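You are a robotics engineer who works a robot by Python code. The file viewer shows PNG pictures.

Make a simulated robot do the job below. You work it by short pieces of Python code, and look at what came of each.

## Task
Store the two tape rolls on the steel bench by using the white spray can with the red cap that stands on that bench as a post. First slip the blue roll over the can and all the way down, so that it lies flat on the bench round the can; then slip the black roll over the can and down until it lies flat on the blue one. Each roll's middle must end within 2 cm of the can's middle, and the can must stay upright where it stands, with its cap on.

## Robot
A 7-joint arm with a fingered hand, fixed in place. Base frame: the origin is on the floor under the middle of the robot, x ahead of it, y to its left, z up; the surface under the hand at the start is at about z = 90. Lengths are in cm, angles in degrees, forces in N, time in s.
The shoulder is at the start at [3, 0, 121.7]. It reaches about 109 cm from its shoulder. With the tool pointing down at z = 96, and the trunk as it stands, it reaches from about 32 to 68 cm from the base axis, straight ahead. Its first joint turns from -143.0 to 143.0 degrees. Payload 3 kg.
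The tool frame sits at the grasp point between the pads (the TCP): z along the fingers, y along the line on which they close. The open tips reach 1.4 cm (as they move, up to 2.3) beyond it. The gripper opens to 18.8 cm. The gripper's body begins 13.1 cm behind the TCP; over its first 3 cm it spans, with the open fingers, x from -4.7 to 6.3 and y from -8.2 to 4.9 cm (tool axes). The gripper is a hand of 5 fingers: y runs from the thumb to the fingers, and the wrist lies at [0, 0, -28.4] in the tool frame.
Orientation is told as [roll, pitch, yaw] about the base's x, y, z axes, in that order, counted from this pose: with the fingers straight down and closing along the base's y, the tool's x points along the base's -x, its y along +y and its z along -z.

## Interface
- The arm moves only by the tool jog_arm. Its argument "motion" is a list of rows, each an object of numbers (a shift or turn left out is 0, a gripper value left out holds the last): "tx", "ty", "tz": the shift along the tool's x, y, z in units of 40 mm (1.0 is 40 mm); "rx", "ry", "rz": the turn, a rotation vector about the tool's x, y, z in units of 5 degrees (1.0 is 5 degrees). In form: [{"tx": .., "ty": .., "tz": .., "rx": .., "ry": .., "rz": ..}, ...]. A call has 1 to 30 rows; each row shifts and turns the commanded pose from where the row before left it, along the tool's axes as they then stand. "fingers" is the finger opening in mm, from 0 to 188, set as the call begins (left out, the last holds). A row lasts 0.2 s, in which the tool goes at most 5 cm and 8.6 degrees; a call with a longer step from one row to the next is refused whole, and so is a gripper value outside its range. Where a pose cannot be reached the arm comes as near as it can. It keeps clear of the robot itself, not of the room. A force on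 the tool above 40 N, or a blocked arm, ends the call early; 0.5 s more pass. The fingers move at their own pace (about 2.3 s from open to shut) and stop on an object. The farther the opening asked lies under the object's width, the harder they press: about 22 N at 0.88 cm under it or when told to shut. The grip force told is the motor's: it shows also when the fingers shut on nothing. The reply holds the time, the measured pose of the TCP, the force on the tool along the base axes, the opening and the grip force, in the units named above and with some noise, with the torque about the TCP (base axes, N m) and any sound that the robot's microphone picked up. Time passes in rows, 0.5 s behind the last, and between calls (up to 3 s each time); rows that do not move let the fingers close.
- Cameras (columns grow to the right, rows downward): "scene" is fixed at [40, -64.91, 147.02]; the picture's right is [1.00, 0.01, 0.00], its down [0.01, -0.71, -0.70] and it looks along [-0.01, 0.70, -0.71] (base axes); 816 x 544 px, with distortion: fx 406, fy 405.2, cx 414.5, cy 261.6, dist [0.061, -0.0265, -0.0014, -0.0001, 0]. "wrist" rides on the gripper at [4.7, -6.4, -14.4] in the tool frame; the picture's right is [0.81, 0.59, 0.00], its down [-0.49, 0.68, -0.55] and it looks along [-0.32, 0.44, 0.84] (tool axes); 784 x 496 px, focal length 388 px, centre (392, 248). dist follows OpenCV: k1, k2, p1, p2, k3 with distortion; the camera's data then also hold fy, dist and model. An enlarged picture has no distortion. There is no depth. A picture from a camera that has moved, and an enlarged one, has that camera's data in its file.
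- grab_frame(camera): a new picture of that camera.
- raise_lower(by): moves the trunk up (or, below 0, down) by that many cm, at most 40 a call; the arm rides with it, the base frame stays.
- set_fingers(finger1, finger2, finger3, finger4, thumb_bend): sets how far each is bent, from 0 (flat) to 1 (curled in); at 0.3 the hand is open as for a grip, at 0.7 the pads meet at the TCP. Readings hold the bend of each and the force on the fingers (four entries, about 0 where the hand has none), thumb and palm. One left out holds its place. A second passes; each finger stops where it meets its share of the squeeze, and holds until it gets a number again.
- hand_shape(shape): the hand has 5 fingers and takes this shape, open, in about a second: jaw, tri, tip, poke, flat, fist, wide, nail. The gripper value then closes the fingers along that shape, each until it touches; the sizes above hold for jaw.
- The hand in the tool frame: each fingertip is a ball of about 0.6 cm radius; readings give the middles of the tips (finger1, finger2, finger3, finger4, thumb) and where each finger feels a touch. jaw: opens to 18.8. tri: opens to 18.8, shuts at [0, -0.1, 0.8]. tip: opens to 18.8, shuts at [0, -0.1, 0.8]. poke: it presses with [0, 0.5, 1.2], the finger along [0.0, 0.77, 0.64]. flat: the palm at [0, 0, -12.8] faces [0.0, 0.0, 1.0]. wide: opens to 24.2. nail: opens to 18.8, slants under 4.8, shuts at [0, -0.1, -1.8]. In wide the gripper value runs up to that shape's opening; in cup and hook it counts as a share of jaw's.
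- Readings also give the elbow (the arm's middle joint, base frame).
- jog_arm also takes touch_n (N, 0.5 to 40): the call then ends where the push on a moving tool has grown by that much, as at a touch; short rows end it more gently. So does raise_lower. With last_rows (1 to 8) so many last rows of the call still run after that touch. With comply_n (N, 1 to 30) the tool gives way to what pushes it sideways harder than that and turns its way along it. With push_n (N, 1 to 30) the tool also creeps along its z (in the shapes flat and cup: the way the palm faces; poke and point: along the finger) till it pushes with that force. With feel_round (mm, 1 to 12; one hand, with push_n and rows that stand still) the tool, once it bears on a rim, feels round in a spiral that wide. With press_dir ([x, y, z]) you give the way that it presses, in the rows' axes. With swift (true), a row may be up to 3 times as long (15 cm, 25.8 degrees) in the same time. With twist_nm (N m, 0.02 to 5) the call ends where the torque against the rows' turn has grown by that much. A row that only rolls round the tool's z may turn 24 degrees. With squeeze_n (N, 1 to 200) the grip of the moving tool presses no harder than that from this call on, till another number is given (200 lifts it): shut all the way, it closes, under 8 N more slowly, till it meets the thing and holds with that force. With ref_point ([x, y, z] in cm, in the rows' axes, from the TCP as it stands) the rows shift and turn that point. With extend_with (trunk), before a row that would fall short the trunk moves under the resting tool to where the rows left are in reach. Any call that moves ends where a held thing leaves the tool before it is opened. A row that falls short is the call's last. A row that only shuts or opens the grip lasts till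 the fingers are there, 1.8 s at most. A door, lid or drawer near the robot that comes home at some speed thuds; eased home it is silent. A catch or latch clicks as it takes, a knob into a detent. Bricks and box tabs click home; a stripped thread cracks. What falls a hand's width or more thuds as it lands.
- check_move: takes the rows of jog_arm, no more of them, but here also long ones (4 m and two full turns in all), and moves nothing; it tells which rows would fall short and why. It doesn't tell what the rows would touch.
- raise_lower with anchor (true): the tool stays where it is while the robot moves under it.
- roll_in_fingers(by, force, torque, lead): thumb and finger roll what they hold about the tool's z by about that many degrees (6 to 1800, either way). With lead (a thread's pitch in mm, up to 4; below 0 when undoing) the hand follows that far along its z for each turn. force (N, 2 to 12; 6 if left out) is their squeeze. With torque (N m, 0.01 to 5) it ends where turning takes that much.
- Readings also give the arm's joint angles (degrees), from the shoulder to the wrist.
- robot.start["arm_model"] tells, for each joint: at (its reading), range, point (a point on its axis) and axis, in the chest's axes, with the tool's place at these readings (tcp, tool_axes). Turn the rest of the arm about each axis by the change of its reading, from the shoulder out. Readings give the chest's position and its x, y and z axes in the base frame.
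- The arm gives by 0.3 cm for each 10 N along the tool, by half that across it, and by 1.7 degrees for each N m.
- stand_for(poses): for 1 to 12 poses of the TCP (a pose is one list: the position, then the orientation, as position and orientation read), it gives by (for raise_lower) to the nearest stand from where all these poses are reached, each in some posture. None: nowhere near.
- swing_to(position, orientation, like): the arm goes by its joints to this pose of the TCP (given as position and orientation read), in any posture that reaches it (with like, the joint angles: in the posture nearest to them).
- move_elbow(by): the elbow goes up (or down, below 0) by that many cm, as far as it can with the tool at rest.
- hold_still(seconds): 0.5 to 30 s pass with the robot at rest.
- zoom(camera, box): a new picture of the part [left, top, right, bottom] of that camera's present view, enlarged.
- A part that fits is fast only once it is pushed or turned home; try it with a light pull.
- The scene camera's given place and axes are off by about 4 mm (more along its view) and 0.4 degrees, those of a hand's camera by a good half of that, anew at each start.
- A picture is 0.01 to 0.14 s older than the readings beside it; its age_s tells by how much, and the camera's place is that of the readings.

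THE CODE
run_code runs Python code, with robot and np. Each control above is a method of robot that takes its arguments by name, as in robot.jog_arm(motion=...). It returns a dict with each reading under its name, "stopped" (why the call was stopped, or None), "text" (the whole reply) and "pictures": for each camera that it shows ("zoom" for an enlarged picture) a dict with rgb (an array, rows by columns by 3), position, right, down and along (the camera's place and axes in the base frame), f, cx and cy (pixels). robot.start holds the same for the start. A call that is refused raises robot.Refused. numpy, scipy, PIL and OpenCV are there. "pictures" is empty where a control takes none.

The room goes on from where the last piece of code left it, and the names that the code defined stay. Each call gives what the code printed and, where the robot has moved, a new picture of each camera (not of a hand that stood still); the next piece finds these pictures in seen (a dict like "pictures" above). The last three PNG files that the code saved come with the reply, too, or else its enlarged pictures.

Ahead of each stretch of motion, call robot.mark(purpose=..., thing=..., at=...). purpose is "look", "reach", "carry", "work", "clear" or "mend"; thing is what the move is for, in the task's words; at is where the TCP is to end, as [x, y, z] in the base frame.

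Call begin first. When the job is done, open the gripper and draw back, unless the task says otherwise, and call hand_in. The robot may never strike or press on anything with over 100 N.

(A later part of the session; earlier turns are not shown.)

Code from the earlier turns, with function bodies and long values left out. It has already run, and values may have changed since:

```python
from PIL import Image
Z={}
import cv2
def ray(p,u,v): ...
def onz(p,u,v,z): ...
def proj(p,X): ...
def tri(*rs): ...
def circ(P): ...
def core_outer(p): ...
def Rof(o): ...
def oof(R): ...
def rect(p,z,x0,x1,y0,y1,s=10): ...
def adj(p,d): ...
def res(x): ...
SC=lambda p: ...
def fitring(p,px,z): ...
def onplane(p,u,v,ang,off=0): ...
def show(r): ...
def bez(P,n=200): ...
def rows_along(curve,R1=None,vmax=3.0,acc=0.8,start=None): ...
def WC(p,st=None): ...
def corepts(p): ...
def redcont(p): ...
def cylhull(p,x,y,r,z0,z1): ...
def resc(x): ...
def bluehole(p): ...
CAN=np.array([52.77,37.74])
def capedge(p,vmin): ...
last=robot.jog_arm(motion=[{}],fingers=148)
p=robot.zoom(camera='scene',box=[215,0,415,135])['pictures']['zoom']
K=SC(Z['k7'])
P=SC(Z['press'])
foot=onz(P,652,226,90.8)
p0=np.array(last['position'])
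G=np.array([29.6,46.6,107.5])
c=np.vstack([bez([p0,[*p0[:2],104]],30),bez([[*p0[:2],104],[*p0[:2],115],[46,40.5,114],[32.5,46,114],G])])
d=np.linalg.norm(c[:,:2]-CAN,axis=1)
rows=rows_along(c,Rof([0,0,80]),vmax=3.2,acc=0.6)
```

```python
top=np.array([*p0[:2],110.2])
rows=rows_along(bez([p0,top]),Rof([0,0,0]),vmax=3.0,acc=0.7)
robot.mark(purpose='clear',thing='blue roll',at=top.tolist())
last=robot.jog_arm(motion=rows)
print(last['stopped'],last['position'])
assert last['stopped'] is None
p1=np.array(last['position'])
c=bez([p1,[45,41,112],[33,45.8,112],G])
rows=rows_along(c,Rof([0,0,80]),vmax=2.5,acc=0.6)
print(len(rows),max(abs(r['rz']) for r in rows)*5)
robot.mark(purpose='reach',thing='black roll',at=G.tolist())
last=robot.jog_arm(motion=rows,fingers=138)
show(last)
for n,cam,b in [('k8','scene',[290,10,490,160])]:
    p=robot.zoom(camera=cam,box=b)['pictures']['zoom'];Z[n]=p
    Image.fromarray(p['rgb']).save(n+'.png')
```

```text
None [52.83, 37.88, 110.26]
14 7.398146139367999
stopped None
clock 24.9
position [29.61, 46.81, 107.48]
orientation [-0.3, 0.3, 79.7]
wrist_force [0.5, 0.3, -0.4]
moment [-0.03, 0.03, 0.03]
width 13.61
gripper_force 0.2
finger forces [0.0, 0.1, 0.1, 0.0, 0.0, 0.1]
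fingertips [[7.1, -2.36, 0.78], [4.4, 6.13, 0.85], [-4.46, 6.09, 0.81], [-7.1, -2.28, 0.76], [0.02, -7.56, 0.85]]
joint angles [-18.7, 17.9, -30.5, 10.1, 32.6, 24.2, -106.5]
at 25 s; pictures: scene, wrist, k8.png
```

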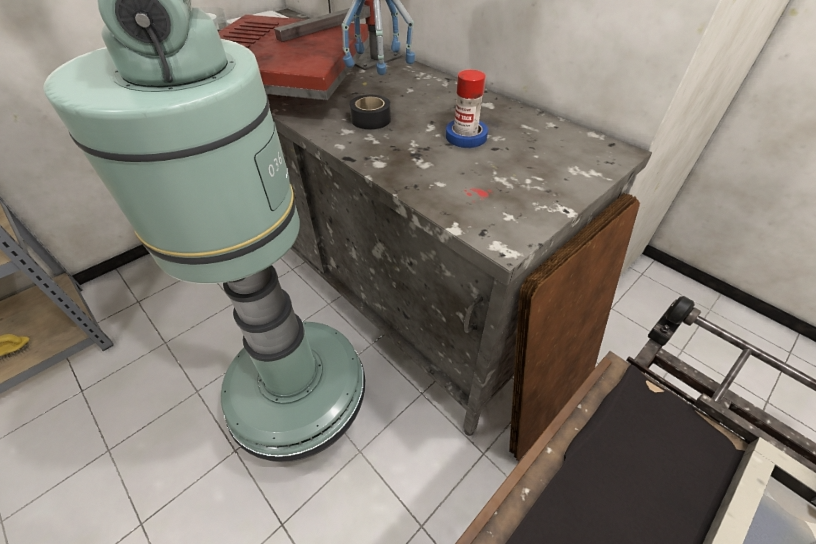

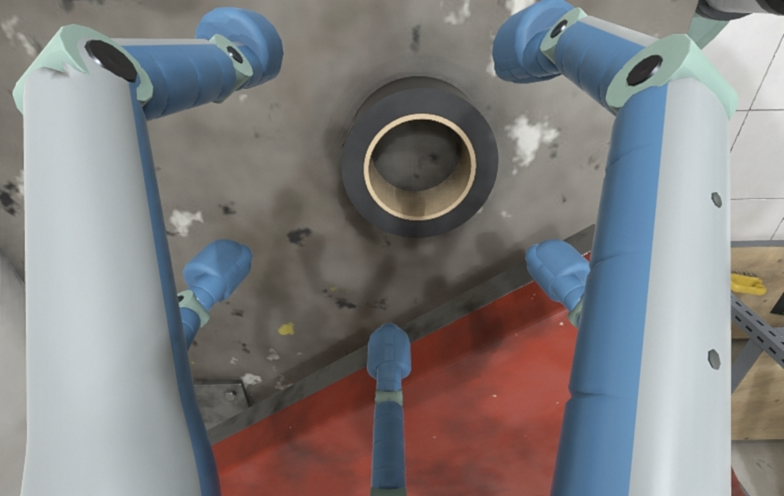

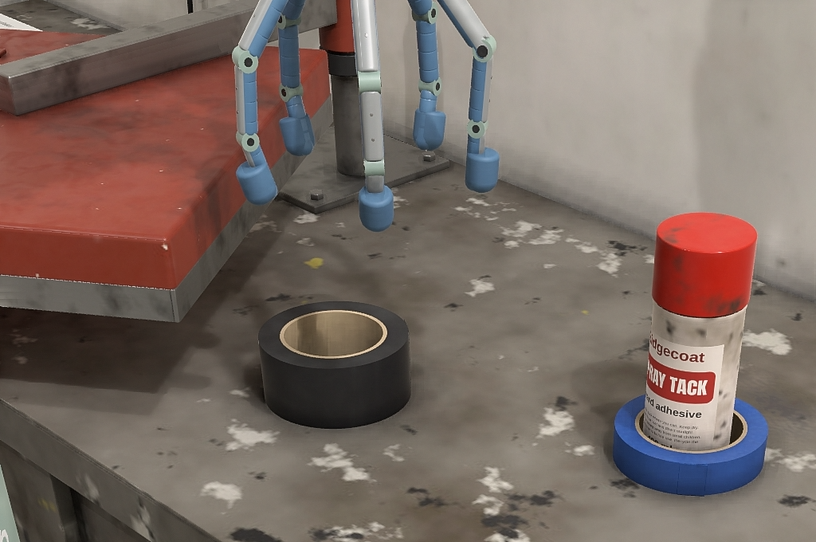

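```python
p=robot.zoom(camera='wrist',box=[320,60,520,250])['pictures']['zoom'];Z['wk']=p
a,b=core_outer(p)
for z in (94.6,94.8,95):print(z,fitring(WC(p),a,z),fitring(WC(p),b,z))
p2=robot.zoom(camera='wrist',box=[200,210,620,480])['pictures']['zoom'];Z['wp']=p2
Image.fromarray(p['rgb']).save('wk.png');Image.fromarray(p2['rgb']).save('wp.png')
w=WC(seen['wrist'])
for z in (97.5,98.5,99.5):
    print(z,np.round(onz(w,592,226,z),2),np.round(onz(w,420,313,z),2),np.round(onz(w,250,405,z),2),'| scene',np.round(onz(K,353,329,z),2),np.round(onz(K,470,183,z),2))
```

```text
94.6 (array([25.93, 46.99]), np.float64(3.98), np.float64(0.145)) (array([12.72, 25.34]), np.float64(28.36), np.float64(0.0))
94.8 (array([25.99, 46.94]), np.float64(3.95), np.float64(0.144)) (array([12.76, 25.3 ]), np.float64(28.34), np.float64(0.0))
95 (array([26.06, 46.9 ]), np.float64(3.92), np.float64(0.143)) (array([12.79, 25.26]), np.float64(28.32), np.float64(0.0))
97.5 [14.81 40.64 97.5 ] [17.81 55.07 97.5 ] [21.35 75.52 97.5 ] | scene [15.3  43.07 97.5 ] [20.   67.33 97.5 ]
98.5 [15.63 40.64 98.5 ] [18.51 54.48 98.5 ] [21.91 74.1  98.5 ] | scene [15.81 40.88 98.5 ] [20.41 64.65 98.5 ]
99.5 [16.46 40.64 99.5 ] [19.21 53.89 99.5 ] [22.47 72.67 99.5 ] | scene [16.31 38.69 99.5 ] [20.82 61.97 99.5 ]
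at 25 s; pictures: wk.png, wp.png
```

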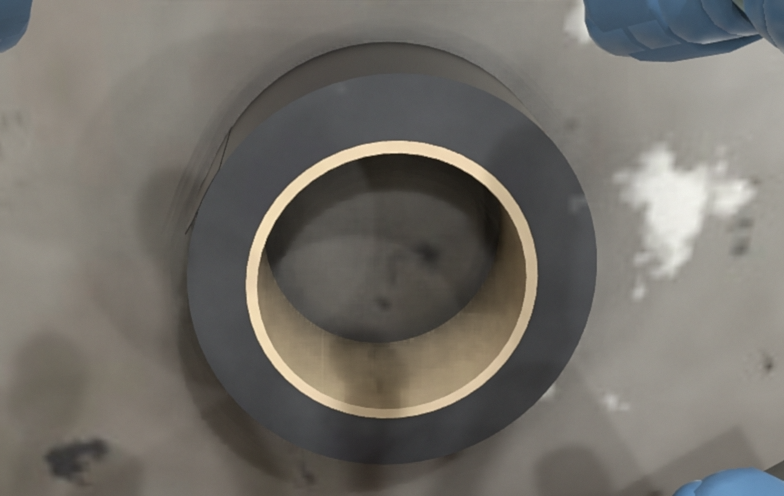

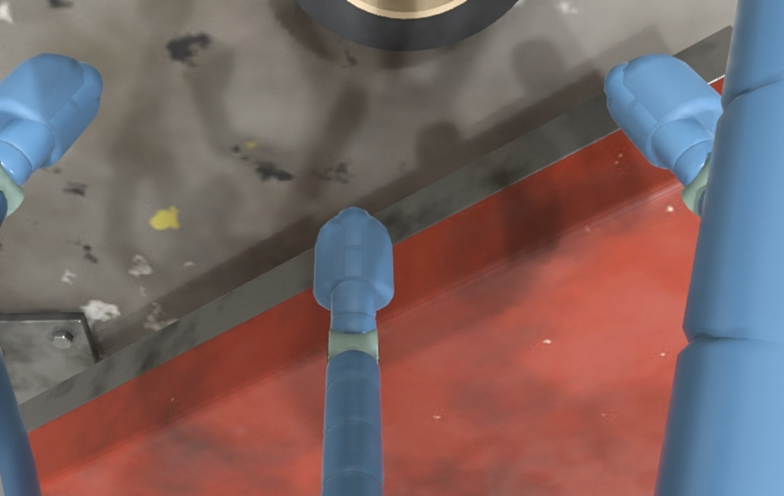

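```python
hull=cv2.convexHull(a)[:,0,:]
f=fitring(WC(Z['wk']),hull,94.8);print(f)
BK=0.7*f[0]+0.3*np.array([26.18,47.2]);print(BK)
p1=np.array(last['position'])
c=np.vstack([bez([p1,[28.3,46.9,103],[BK[0]+0.05,BK[1],100.5],[BK[0]+0.05,BK[1],96.8]]),bez([[BK[0]+0.05,BK[1],96.8],[*BK,94.5]],20)])
rows=rows_along(c,Rof([0,0,79.5]),vmax=1.3,acc=0.4)
print(len(rows),robot.check_move(motion=rows)['text'])
robot.mark(purpose='reach',thing='black roll',at=[*map(float,BK),94.5])
last=robot.jog_arm(motion=rows,touch_n=4)
show(last)
for n,cam,b in [('k9','scene',[300,35,440,150])]:
    p=robot.zoom(camera=cam,box=b)['pictures']['zoom'];Z[n]=p
    Image.fromarray(p['rgb']).save(n+'.png')
```

```text
(array([25.99, 46.96]), np.float64(4.1), np.float64(0.005))
[26.047 47.032]
13 every row is in reach
fingertips at the last pose, as now bent (base frame): [[27.0, 39.6, 93.6], [19.2, 43.8, 93.7], [20.9, 52.4, 93.7], [29.6, 53.5, 93.7], [33.4, 45.6, 93.6]]
stopped None
clock 30.8
position [25.99, 46.95, 94.41]
orientation [-0.1, -0.1, 79.6]
wrist_force [-0.3, -0.1, 0.0]
moment [0.01, 0.02, -0.02]
width 13.61
gripper_force 0.1
finger forces [0.0, 0.0, 0.1, 0.1, 0.1, 0.0]
fingertips [[7.1, -2.36, 0.78], [4.4, 6.13, 0.85], [-4.46, 6.09, 0.81], [-7.1, -2.28, 0.76], [0.02, -7.56, 0.85]]
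joint angles [-26.2, 23.2, -29.6, 12.9, 22.5, 17.2, -100.2]
at 31 s; pictures: scene, wrist, k9.png
```

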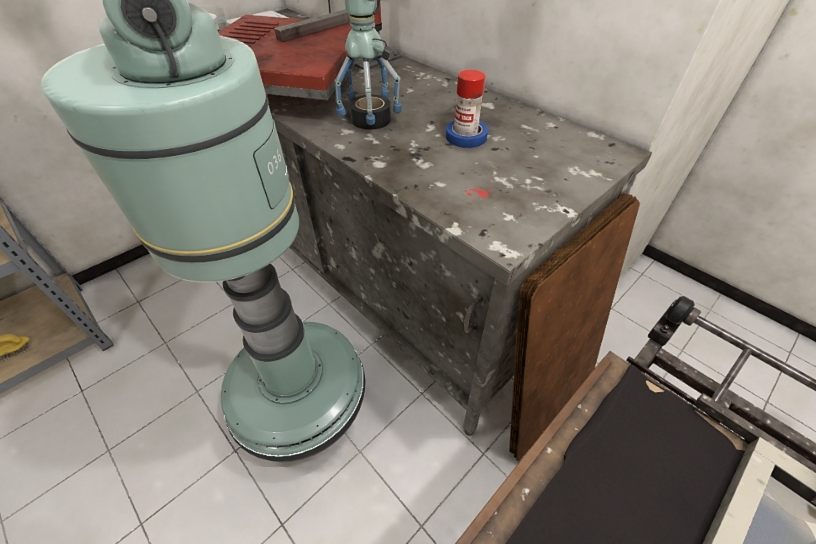

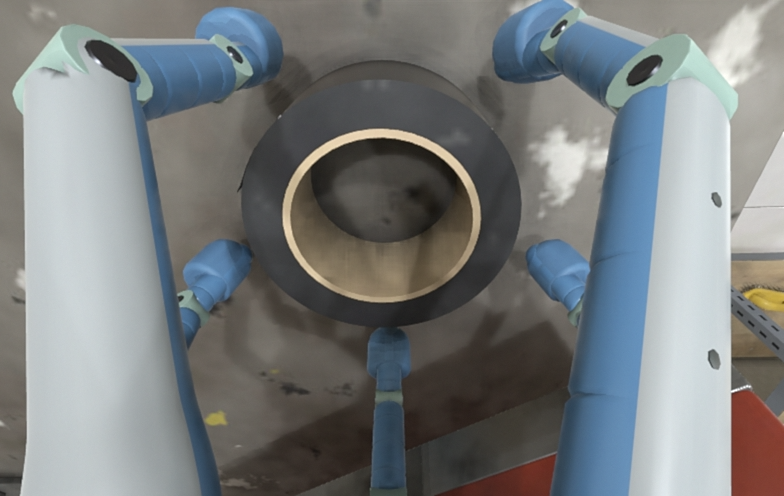

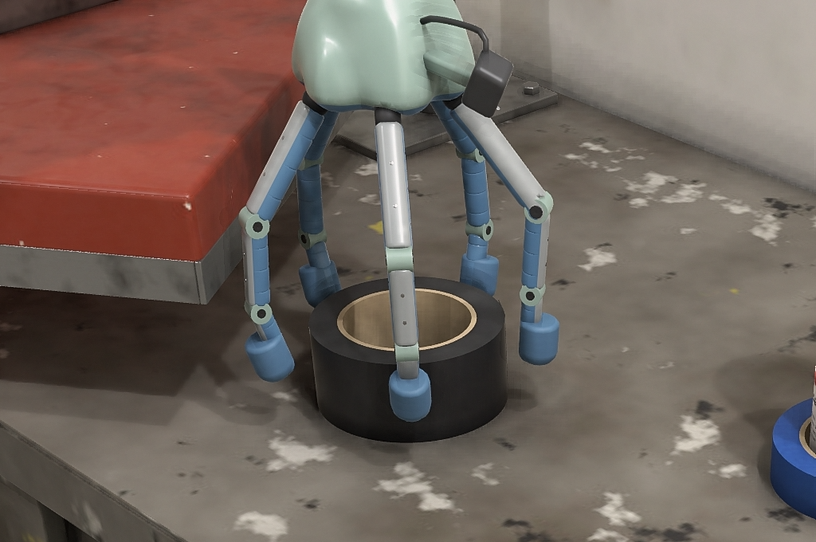

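```python
last=robot.jog_arm(motion=[{}],fingers=98,squeeze_n=15)
show(last)
def corehull(p):
    a,b=core_outer(p);return cv2.convexHull(a)[:,0,:]
p=robot.zoom(camera='wrist',box=[200,20,580,380])['pictures']['zoom'];Z['wk2']=p
for z in (94.6,94.8,95):print(z,fitring(WC(p),corehull(p),z))
q=robot.zoom(camera='scene',box=[440,60,500,105])['pictures']['zoom']
c1=redcont(q);c0=redcont(Z['cap2']);print(c0.min(0),c0.max(0),c1.min(0),c1.max(0))
Image.fromarray(p['rgb']).save('wk2.png')
```

```text
stopped None
clock 31.9
position [26.0, 46.99, 94.43]
orientation [-0.1, -0.2, 79.6]
wrist_force [-0.8, -0.2, -1.0]
moment [-0.01, 0.03, -0.05]
width 10.86
gripper_force 15.1
finger forces [6.2, 5.5, 5.4, 5.7, 3.7, 0.0]
fingertips [[5.64, -1.8, 0.85], [3.53, 4.83, 0.72], [-3.49, 4.79, 0.82], [-5.93, -1.94, 0.82], [0.03, -6.09, 0.73]]
joint angles [-26.2, 23.2, -29.6, 12.8, 22.4, 17.1, -100.2]
94.6 (array([26.07, 47.02]), np.float64(4.14), np.float64(0.031))
94.8 (array([26.14, 46.93]), np.float64(4.08), np.float64(0.031))
95 (array([26.22, 46.84]), np.float64(4.02), np.float64(0.03))
[245 115] [595 464] [255 115] [595 464]
at 32 s; pictures: scene, wrist, wk2.png
```

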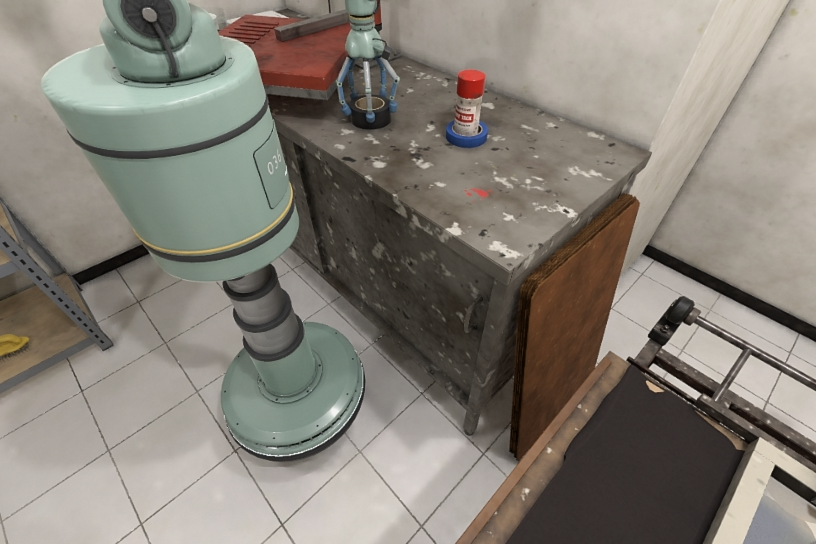

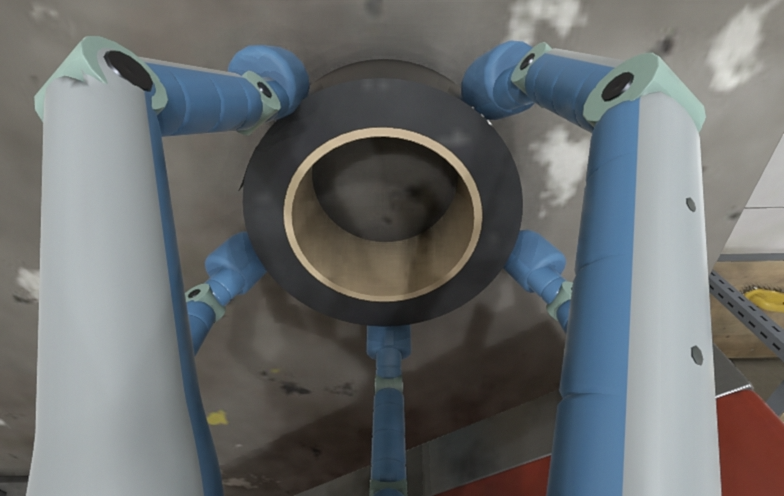

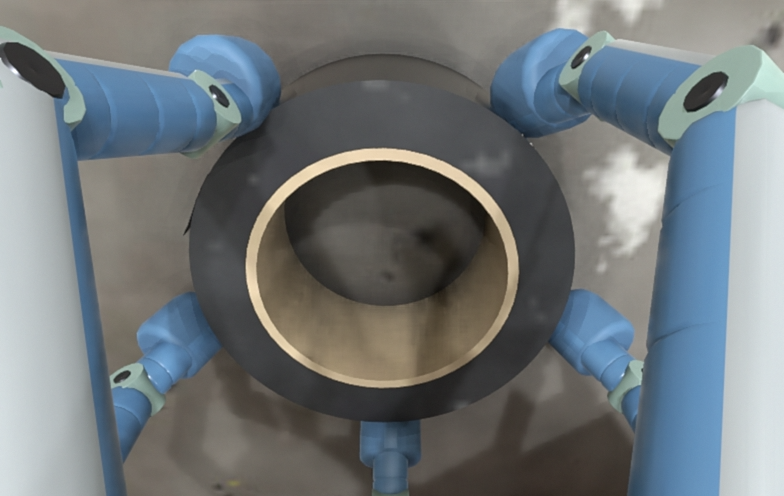

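```python
p0=np.array(last['position']);ZG=p0[2]
T=np.array([52.62,37.83,112.2])
c=bez([p0,p0+[0.3,0,11],[31,45.2,118.5],[50,38.7,118.5],T])
d=np.linalg.norm(c[:,:2]-CAN,axis=1);print(c[(d<12.5)&(d>1),2].min(),c[:,2].max())
assert c[(d<12.5)&(d>1),2].min()>112.8
rows=rows_along(c,Rof([-0.05,-0.1,79.6]),vmax=3.0,acc=0.5)
t=robot.check_move(motion=rows)['text'];print(len(rows),t)
assert 'every row is in reach' in t
robot.mark(purpose='carry',thing='black roll',at=T.tolist())
last=robot.jog_arm(motion=rows)
show(last)
for n,cam,b in [('k10','scene',[410,20,530,160]),('wk3','wrist',[270,100,500,320])]:
    p=robot.zoom(camera=cam,box=b)['pictures']['zoom'];Z[n]=p
    Image.fromarray(p['rgb']).save(n+'.png')
```

```text
113.47309859332486 115.83352892474342
20 every row is in reach
fingertips at the last pose, as now bent (base frame): [[53.5, 32.0, 111.3], [47.4, 35.2, 111.4], [48.6, 42.0, 111.5], [55.7, 43.2, 111.3], [58.7, 36.6, 111.4]]
stopped None
clock 36.4
position [52.75, 37.65, 112.1]
orientation [0.3, -0.2, 79.6]
wrist_force [0.5, 0.3, -2.8]
moment [-0.01, -0.04, -0.04]
width 10.67
gripper_force 15.3
finger forces [14.5, 13.2, 12.5, 13.2, 12.1, 0.0]
fingertips [[5.49, -1.89, 0.66], [3.44, 4.7, 0.71], [-3.42, 4.74, 0.68], [-5.93, -1.86, 0.74], [0.03, -6.09, 0.73]]
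joint angles [-16.9, 26.1, -13.2, 0.1, 5.7, 33.4, -125.7]
at 36 s; pictures: scene, wrist, k10.png, wk3.png
```

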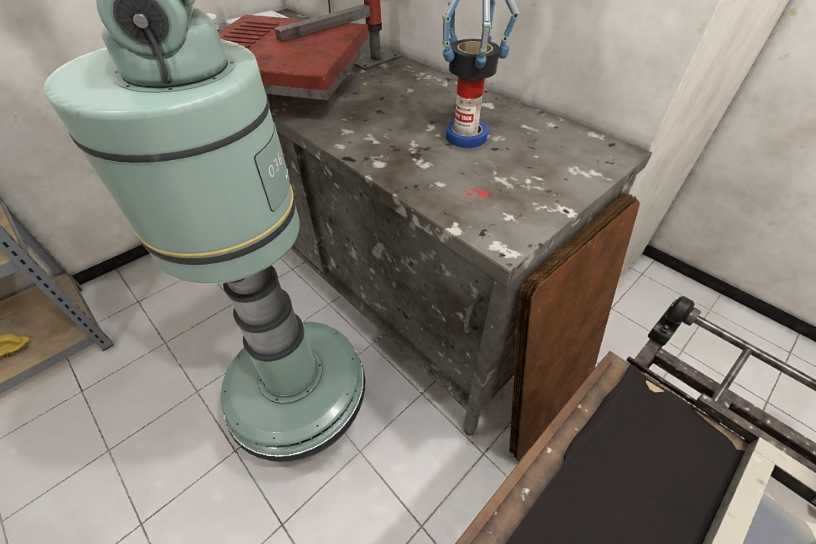

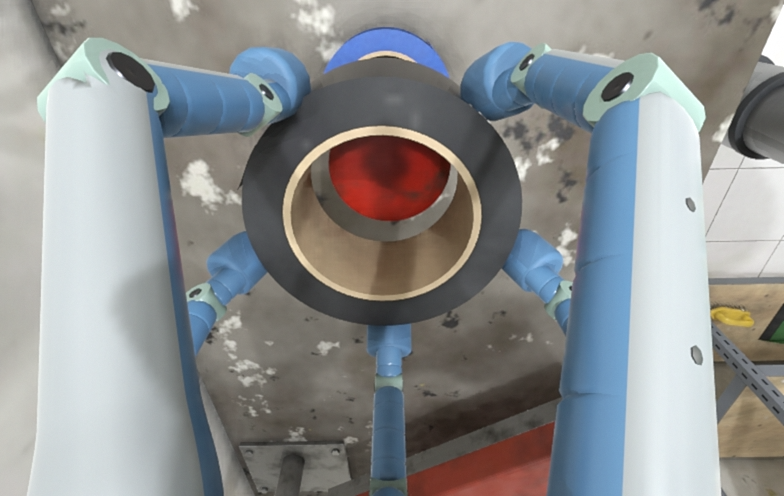

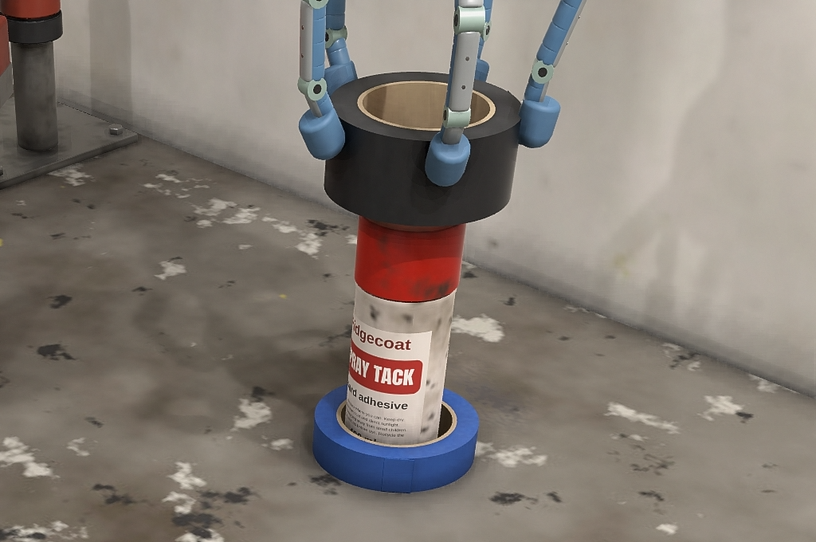

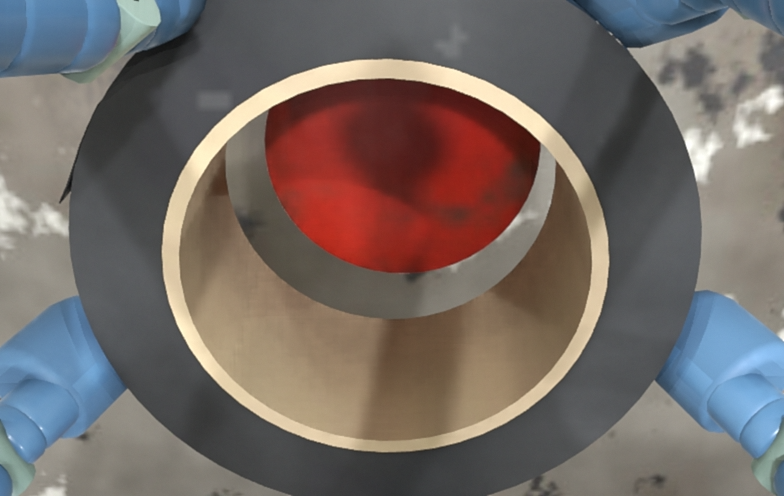

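```python
p=Z['wk3'];pw=WC(p)
for z in (112.3,112.45,112.6):print('ring',z,fitring(pw,corehull(p),z))
hb=[(226,160),(233,203),(260,255),(310,298),(395,318),(470,300),(520,260),(547,210),(555,170)]
for z in (107.5,107.65,107.8):print('hole bottom',z,fitring(pw,hb,z))
rc=capedge(p,155)
for z in (106.2,106.4,106.6):print('cap',z,fitring(pw,rc,z))
S=SC(Z['k10'])
for z in (112.3,112.45,112.6):print('scene ring',z,fitring(S,[(358,102),(375,87),(420,80),(490,97),(495,110),(480,123),(425,130),(380,121)],z))
print('blue',fitring(S,[(336,416),(345,431),(390,445),(435,441),(457,421)],92.5))
```

```text
ring 112.3 (array([52.62, 37.86]), np.float64(4.14), np.float64(0.007))
ring 112.45 (array([52.67, 37.8 ]), np.float64(4.1), np.float64(0.007))
ring 112.6 (array([52.73, 37.73]), np.float64(4.06), np.float64(0.007))
hole bottom 107.5 (array([52.57, 37.86]), np.float64(3.8), np.float64(0.013))
hole bottom 107.65 (array([52.61, 37.81]), np.float64(3.77), np.float64(0.013))
hole bottom 107.8 (array([52.65, 37.76]), np.float64(3.74), np.float64(0.013))
cap 106.2 (array([52.48, 37.6 ]), np.float64(3.33), np.float64(0.006))
cap 106.4 (array([52.53, 37.54]), np.float64(3.3), np.float64(0.006))
cap 106.6 (array([52.59, 37.48]), np.float64(3.27), np.float64(0.006))
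scene ring 112.3 (array([53.02, 38.51]), np.float64(4.13), np.float64(0.045))
scene ring 112.45 (array([52.97, 38.06]), np.float64(4.11), np.float64(0.045))
scene ring 112.6 (array([52.91, 37.61]), np.float64(4.1), np.float64(0.045))
blue (array([53.04, 38.1 ]), np.float64(4.16), np.float64(0.048))
at 36 s; pictures: none, as the robot has not moved
```

```python
p0=np.array(last['position'])
tg=p0[:2]+[-0.12,-0.22]
c=np.vstack([bez([p0,[*tg,111.6],[*tg,111.0]],30),bez([[*tg,111.0],[*tg,97.6]],100)])
rows=rows_along(c,Rof([0.15,-0.2,79.6]),vmax=0.95,acc=0.3)
rows+= [dict(tz=0.12/4) for _ in range(9)]
t=robot.check_move(motion=rows)['text'];print(len(rows),t)
assert 'every row is in reach' in t
robot.mark(purpose='carry',thing='black roll',at=[*map(float,tg),96.9])
last=robot.jog_arm(motion=rows,touch_n=3.5)
show(last)
for n,cam,b in [('k11','scene',[410,50,530,160])]:
    p=robot.zoom(camera=cam,box=b)['pictures']['zoom'];Z[n]=p
    Image.fromarray(p['rgb']).save(n+'.png')
```

```text
27 every row is in reach
fingertips at the last pose, as now bent (base frame): [[53.4, 31.8, 95.8], [47.4, 35.0, 95.8], [48.6, 41.7, 95.9], [55.5, 43.0, 95.9], [58.6, 36.4, 95.9]]
stopped stopped in row 27: the force on the tool changed by as much as was asked; the commanded pose now lies on the row's line, as far along as the tool got
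clock 44.6
position [52.67, 37.5, 96.99]
orientation [-0.1, -0.2, 79.5]
wrist_force [-0.8, 0.0, -1.5]
moment [0.03, -0.05, -0.01]
width 10.67
gripper_force 15.0
finger forces [14.7, 13.6, 10.0, 12.8, 13.1, 0.1]
fingertips [[5.49, -1.89, 0.66], [3.44, 4.7, 0.71], [-3.43, 4.85, 0.71], [-5.97, -1.86, 0.8], [0.03, -6.09, 0.73]]
joint angles [-15.3, 29.9, -14.9, 2.8, 0.2, 26.3, -124.5]
at 45 s; pictures: scene, wrist, k11.png
```

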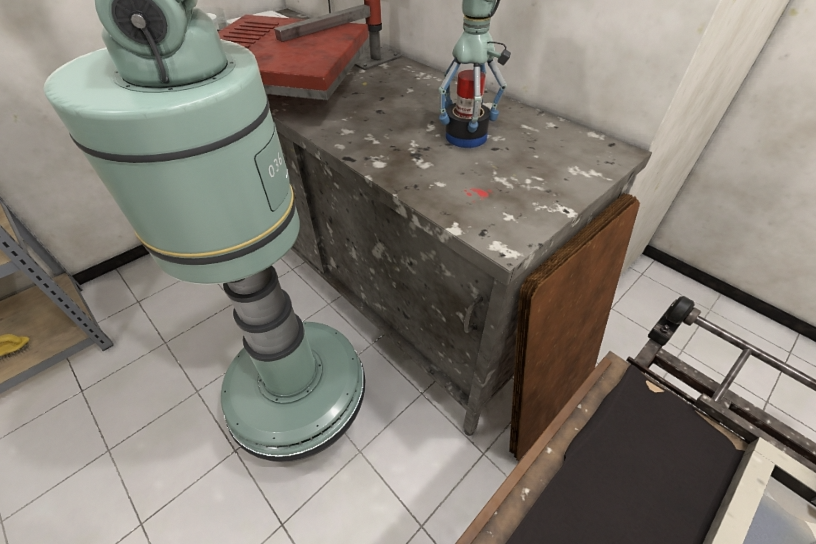

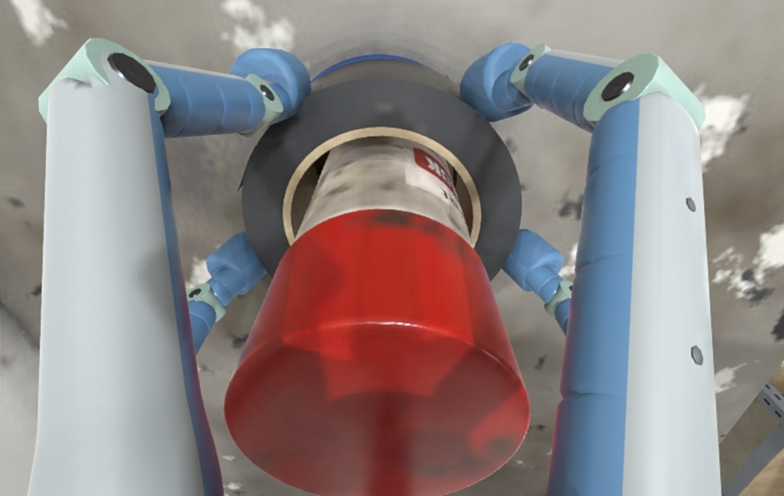

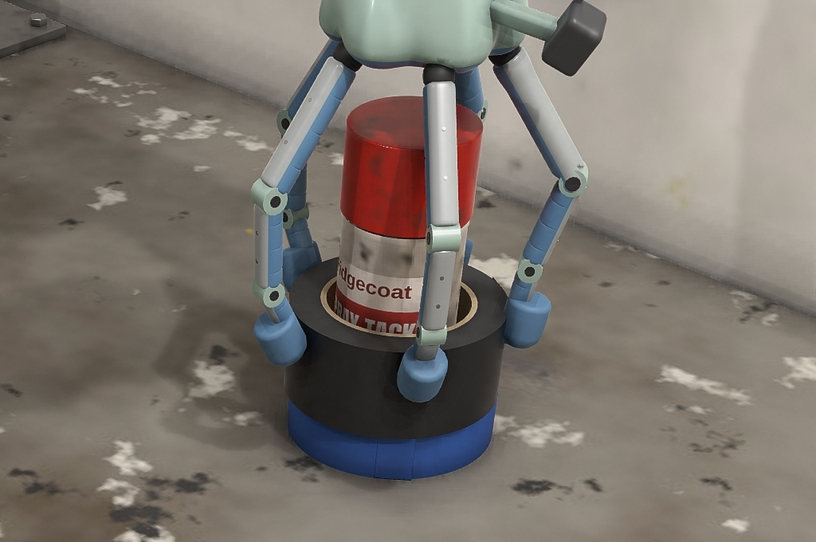

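```python
p0=np.array(last['position']);top=np.array([*p0[:2],117.0])
robot.mark(purpose='clear',thing='black roll',at=top.tolist())
last=robot.jog_arm(motion=[{}],fingers=150)
print(last['stopped'],last['width'],last['finger forces'])
assert last['width']>13.5
c=np.vstack([bez([last['position'],[*p0[:2],109]],30),bez([[*p0[:2],109],[*p0[:2],113],[p0[0]-1.5,p0[1]-1,117]])])
rows=rows_along(c,None,vmax=3.0,acc=0.7)
t=robot.check_move(motion=rows)['text'];print(len(rows),t)
assert 'every row is in reach' in t
robot.mark(purpose='clear',thing='black roll',at=c[-1].tolist())
last=robot.jog_arm(motion=rows)
show(last)
for n,cam,b in [('end','scene',[415,55,525,160]),('wend','wrist',[270,20,520,260])]:
    p=robot.zoom(camera=cam,box=b)['pictures']['zoom'];Z[n]=p
    Image.fromarray(p['rgb']).save(n+'.png')
```

```text
None 14.84 [0.1, 0.0, 0.1, 0.0, 0.0, 0.0]
11 every row is in reach
fingertips at the last pose, as now bent (base frame): [[52.2, 28.5, 116.1], [43.7, 33.0, 116.1], [45.6, 42.4, 116.1], [55.0, 43.7, 116.2], [59.1, 35.1, 116.1]]
stopped None
clock 49.0
position [51.11, 36.53, 116.97]
orientation [-0.1, -0.2, 79.5]
wrist_force [0.8, -0.4, 0.0]
moment [-0.03, -0.04, 0.0]
width 14.85
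gripper_force 0.0
finger forces [0.0, 0.1, 0.0, 0.0, 0.0, 0.0]
fingertips [[7.71, -2.51, 0.82], [4.89, 6.55, 0.82], [-4.76, 6.57, 0.79], [-7.68, -2.49, 0.87], [0.01, -8.11, 0.84]]
joint angles [-13.9, 22.6, -14.9, 2.3, 11.1, 33.3, -125.7]
at 49 s; pictures: scene, wrist, end.png, wend.png
```

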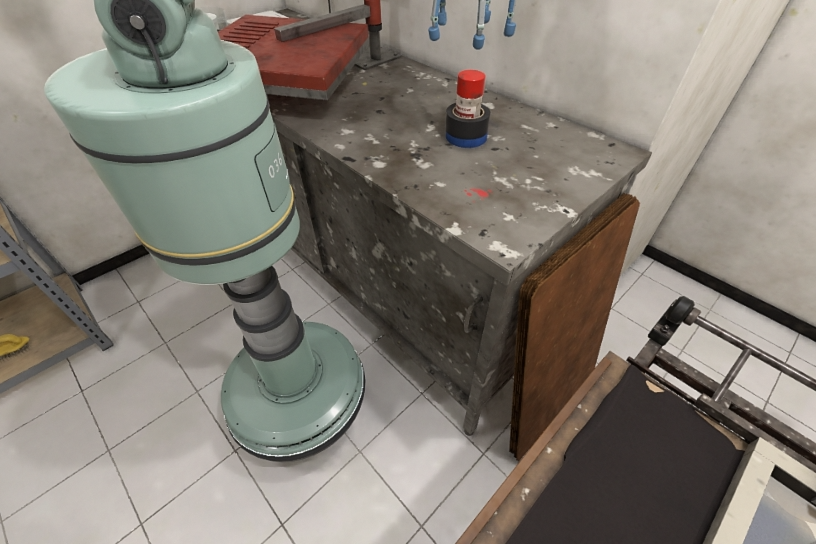

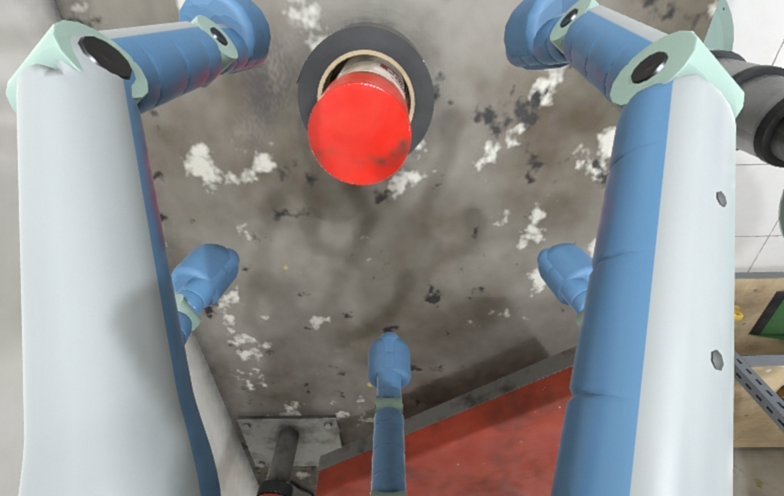

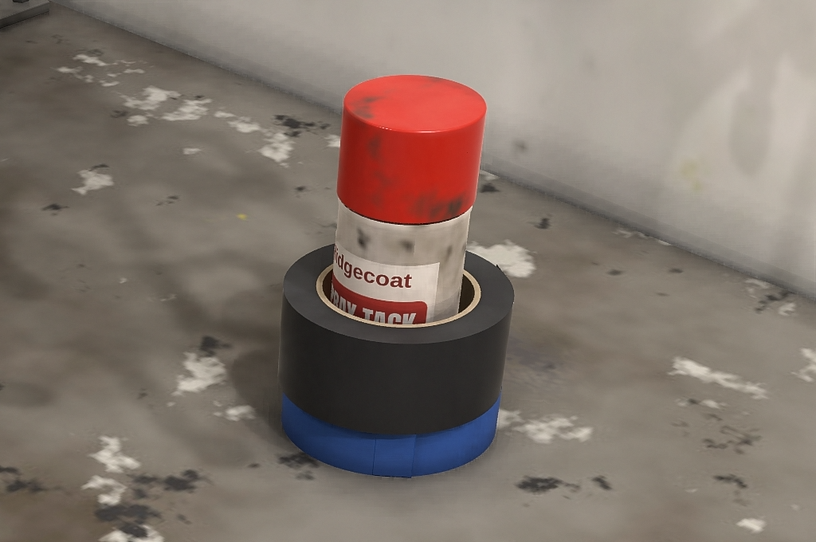

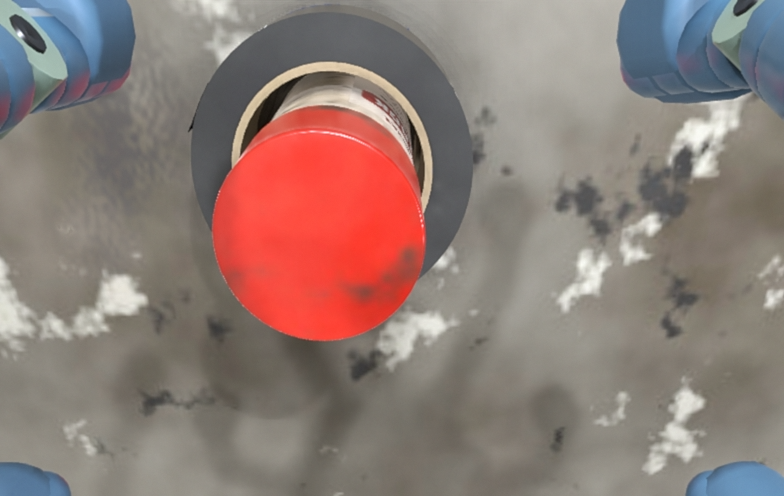

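```python
S=SC(Z['end'])
print('black',fitring(S,[(316,285),(325,305),(360,322),(400,327),(440,322),(470,307),(481,287)],97.35))
print('blue bottom',fitring(S,[(283,425),(300,450),(340,470),(390,477),(440,472),(480,452),(495,428)],90))
q=robot.zoom(camera='scene',box=[440,60,500,105])['pictures']['zoom']
c1=redcont(q);c0=redcont(Z['cap2']);print('cap box then/now',c0.min(0),c0.max(0),c1.min(0),c1.max(0),'can',CAN)
```

```text
black (array([52.78, 37.75]), np.float64(4.1), np.float64(0.089))
blue bottom (array([53.  , 37.81]), np.float64(5.54), np.float64(0.06))
cap box then/now [245 115] [595 464] [245 115] [595 464] can [52.77 37.74]
at 49 s; pictures: 084_zoom.png
```

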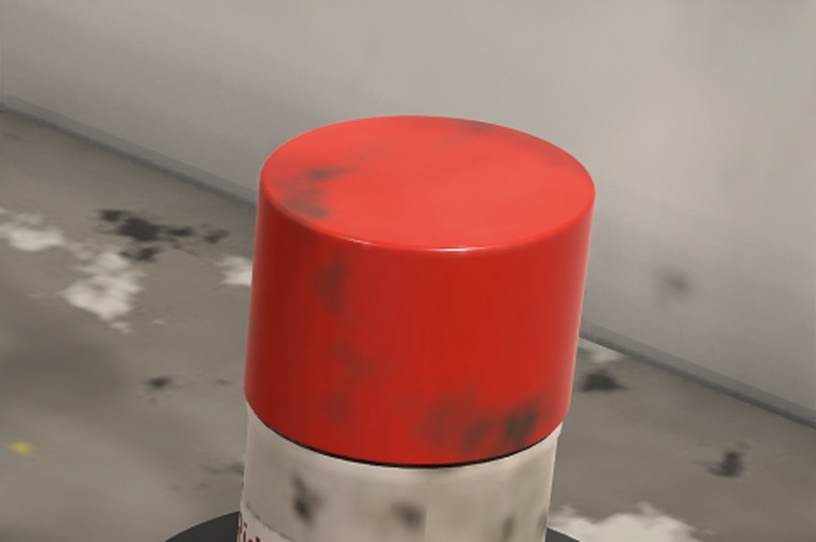

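Request:
hand_in()

```text
Handed in.
```

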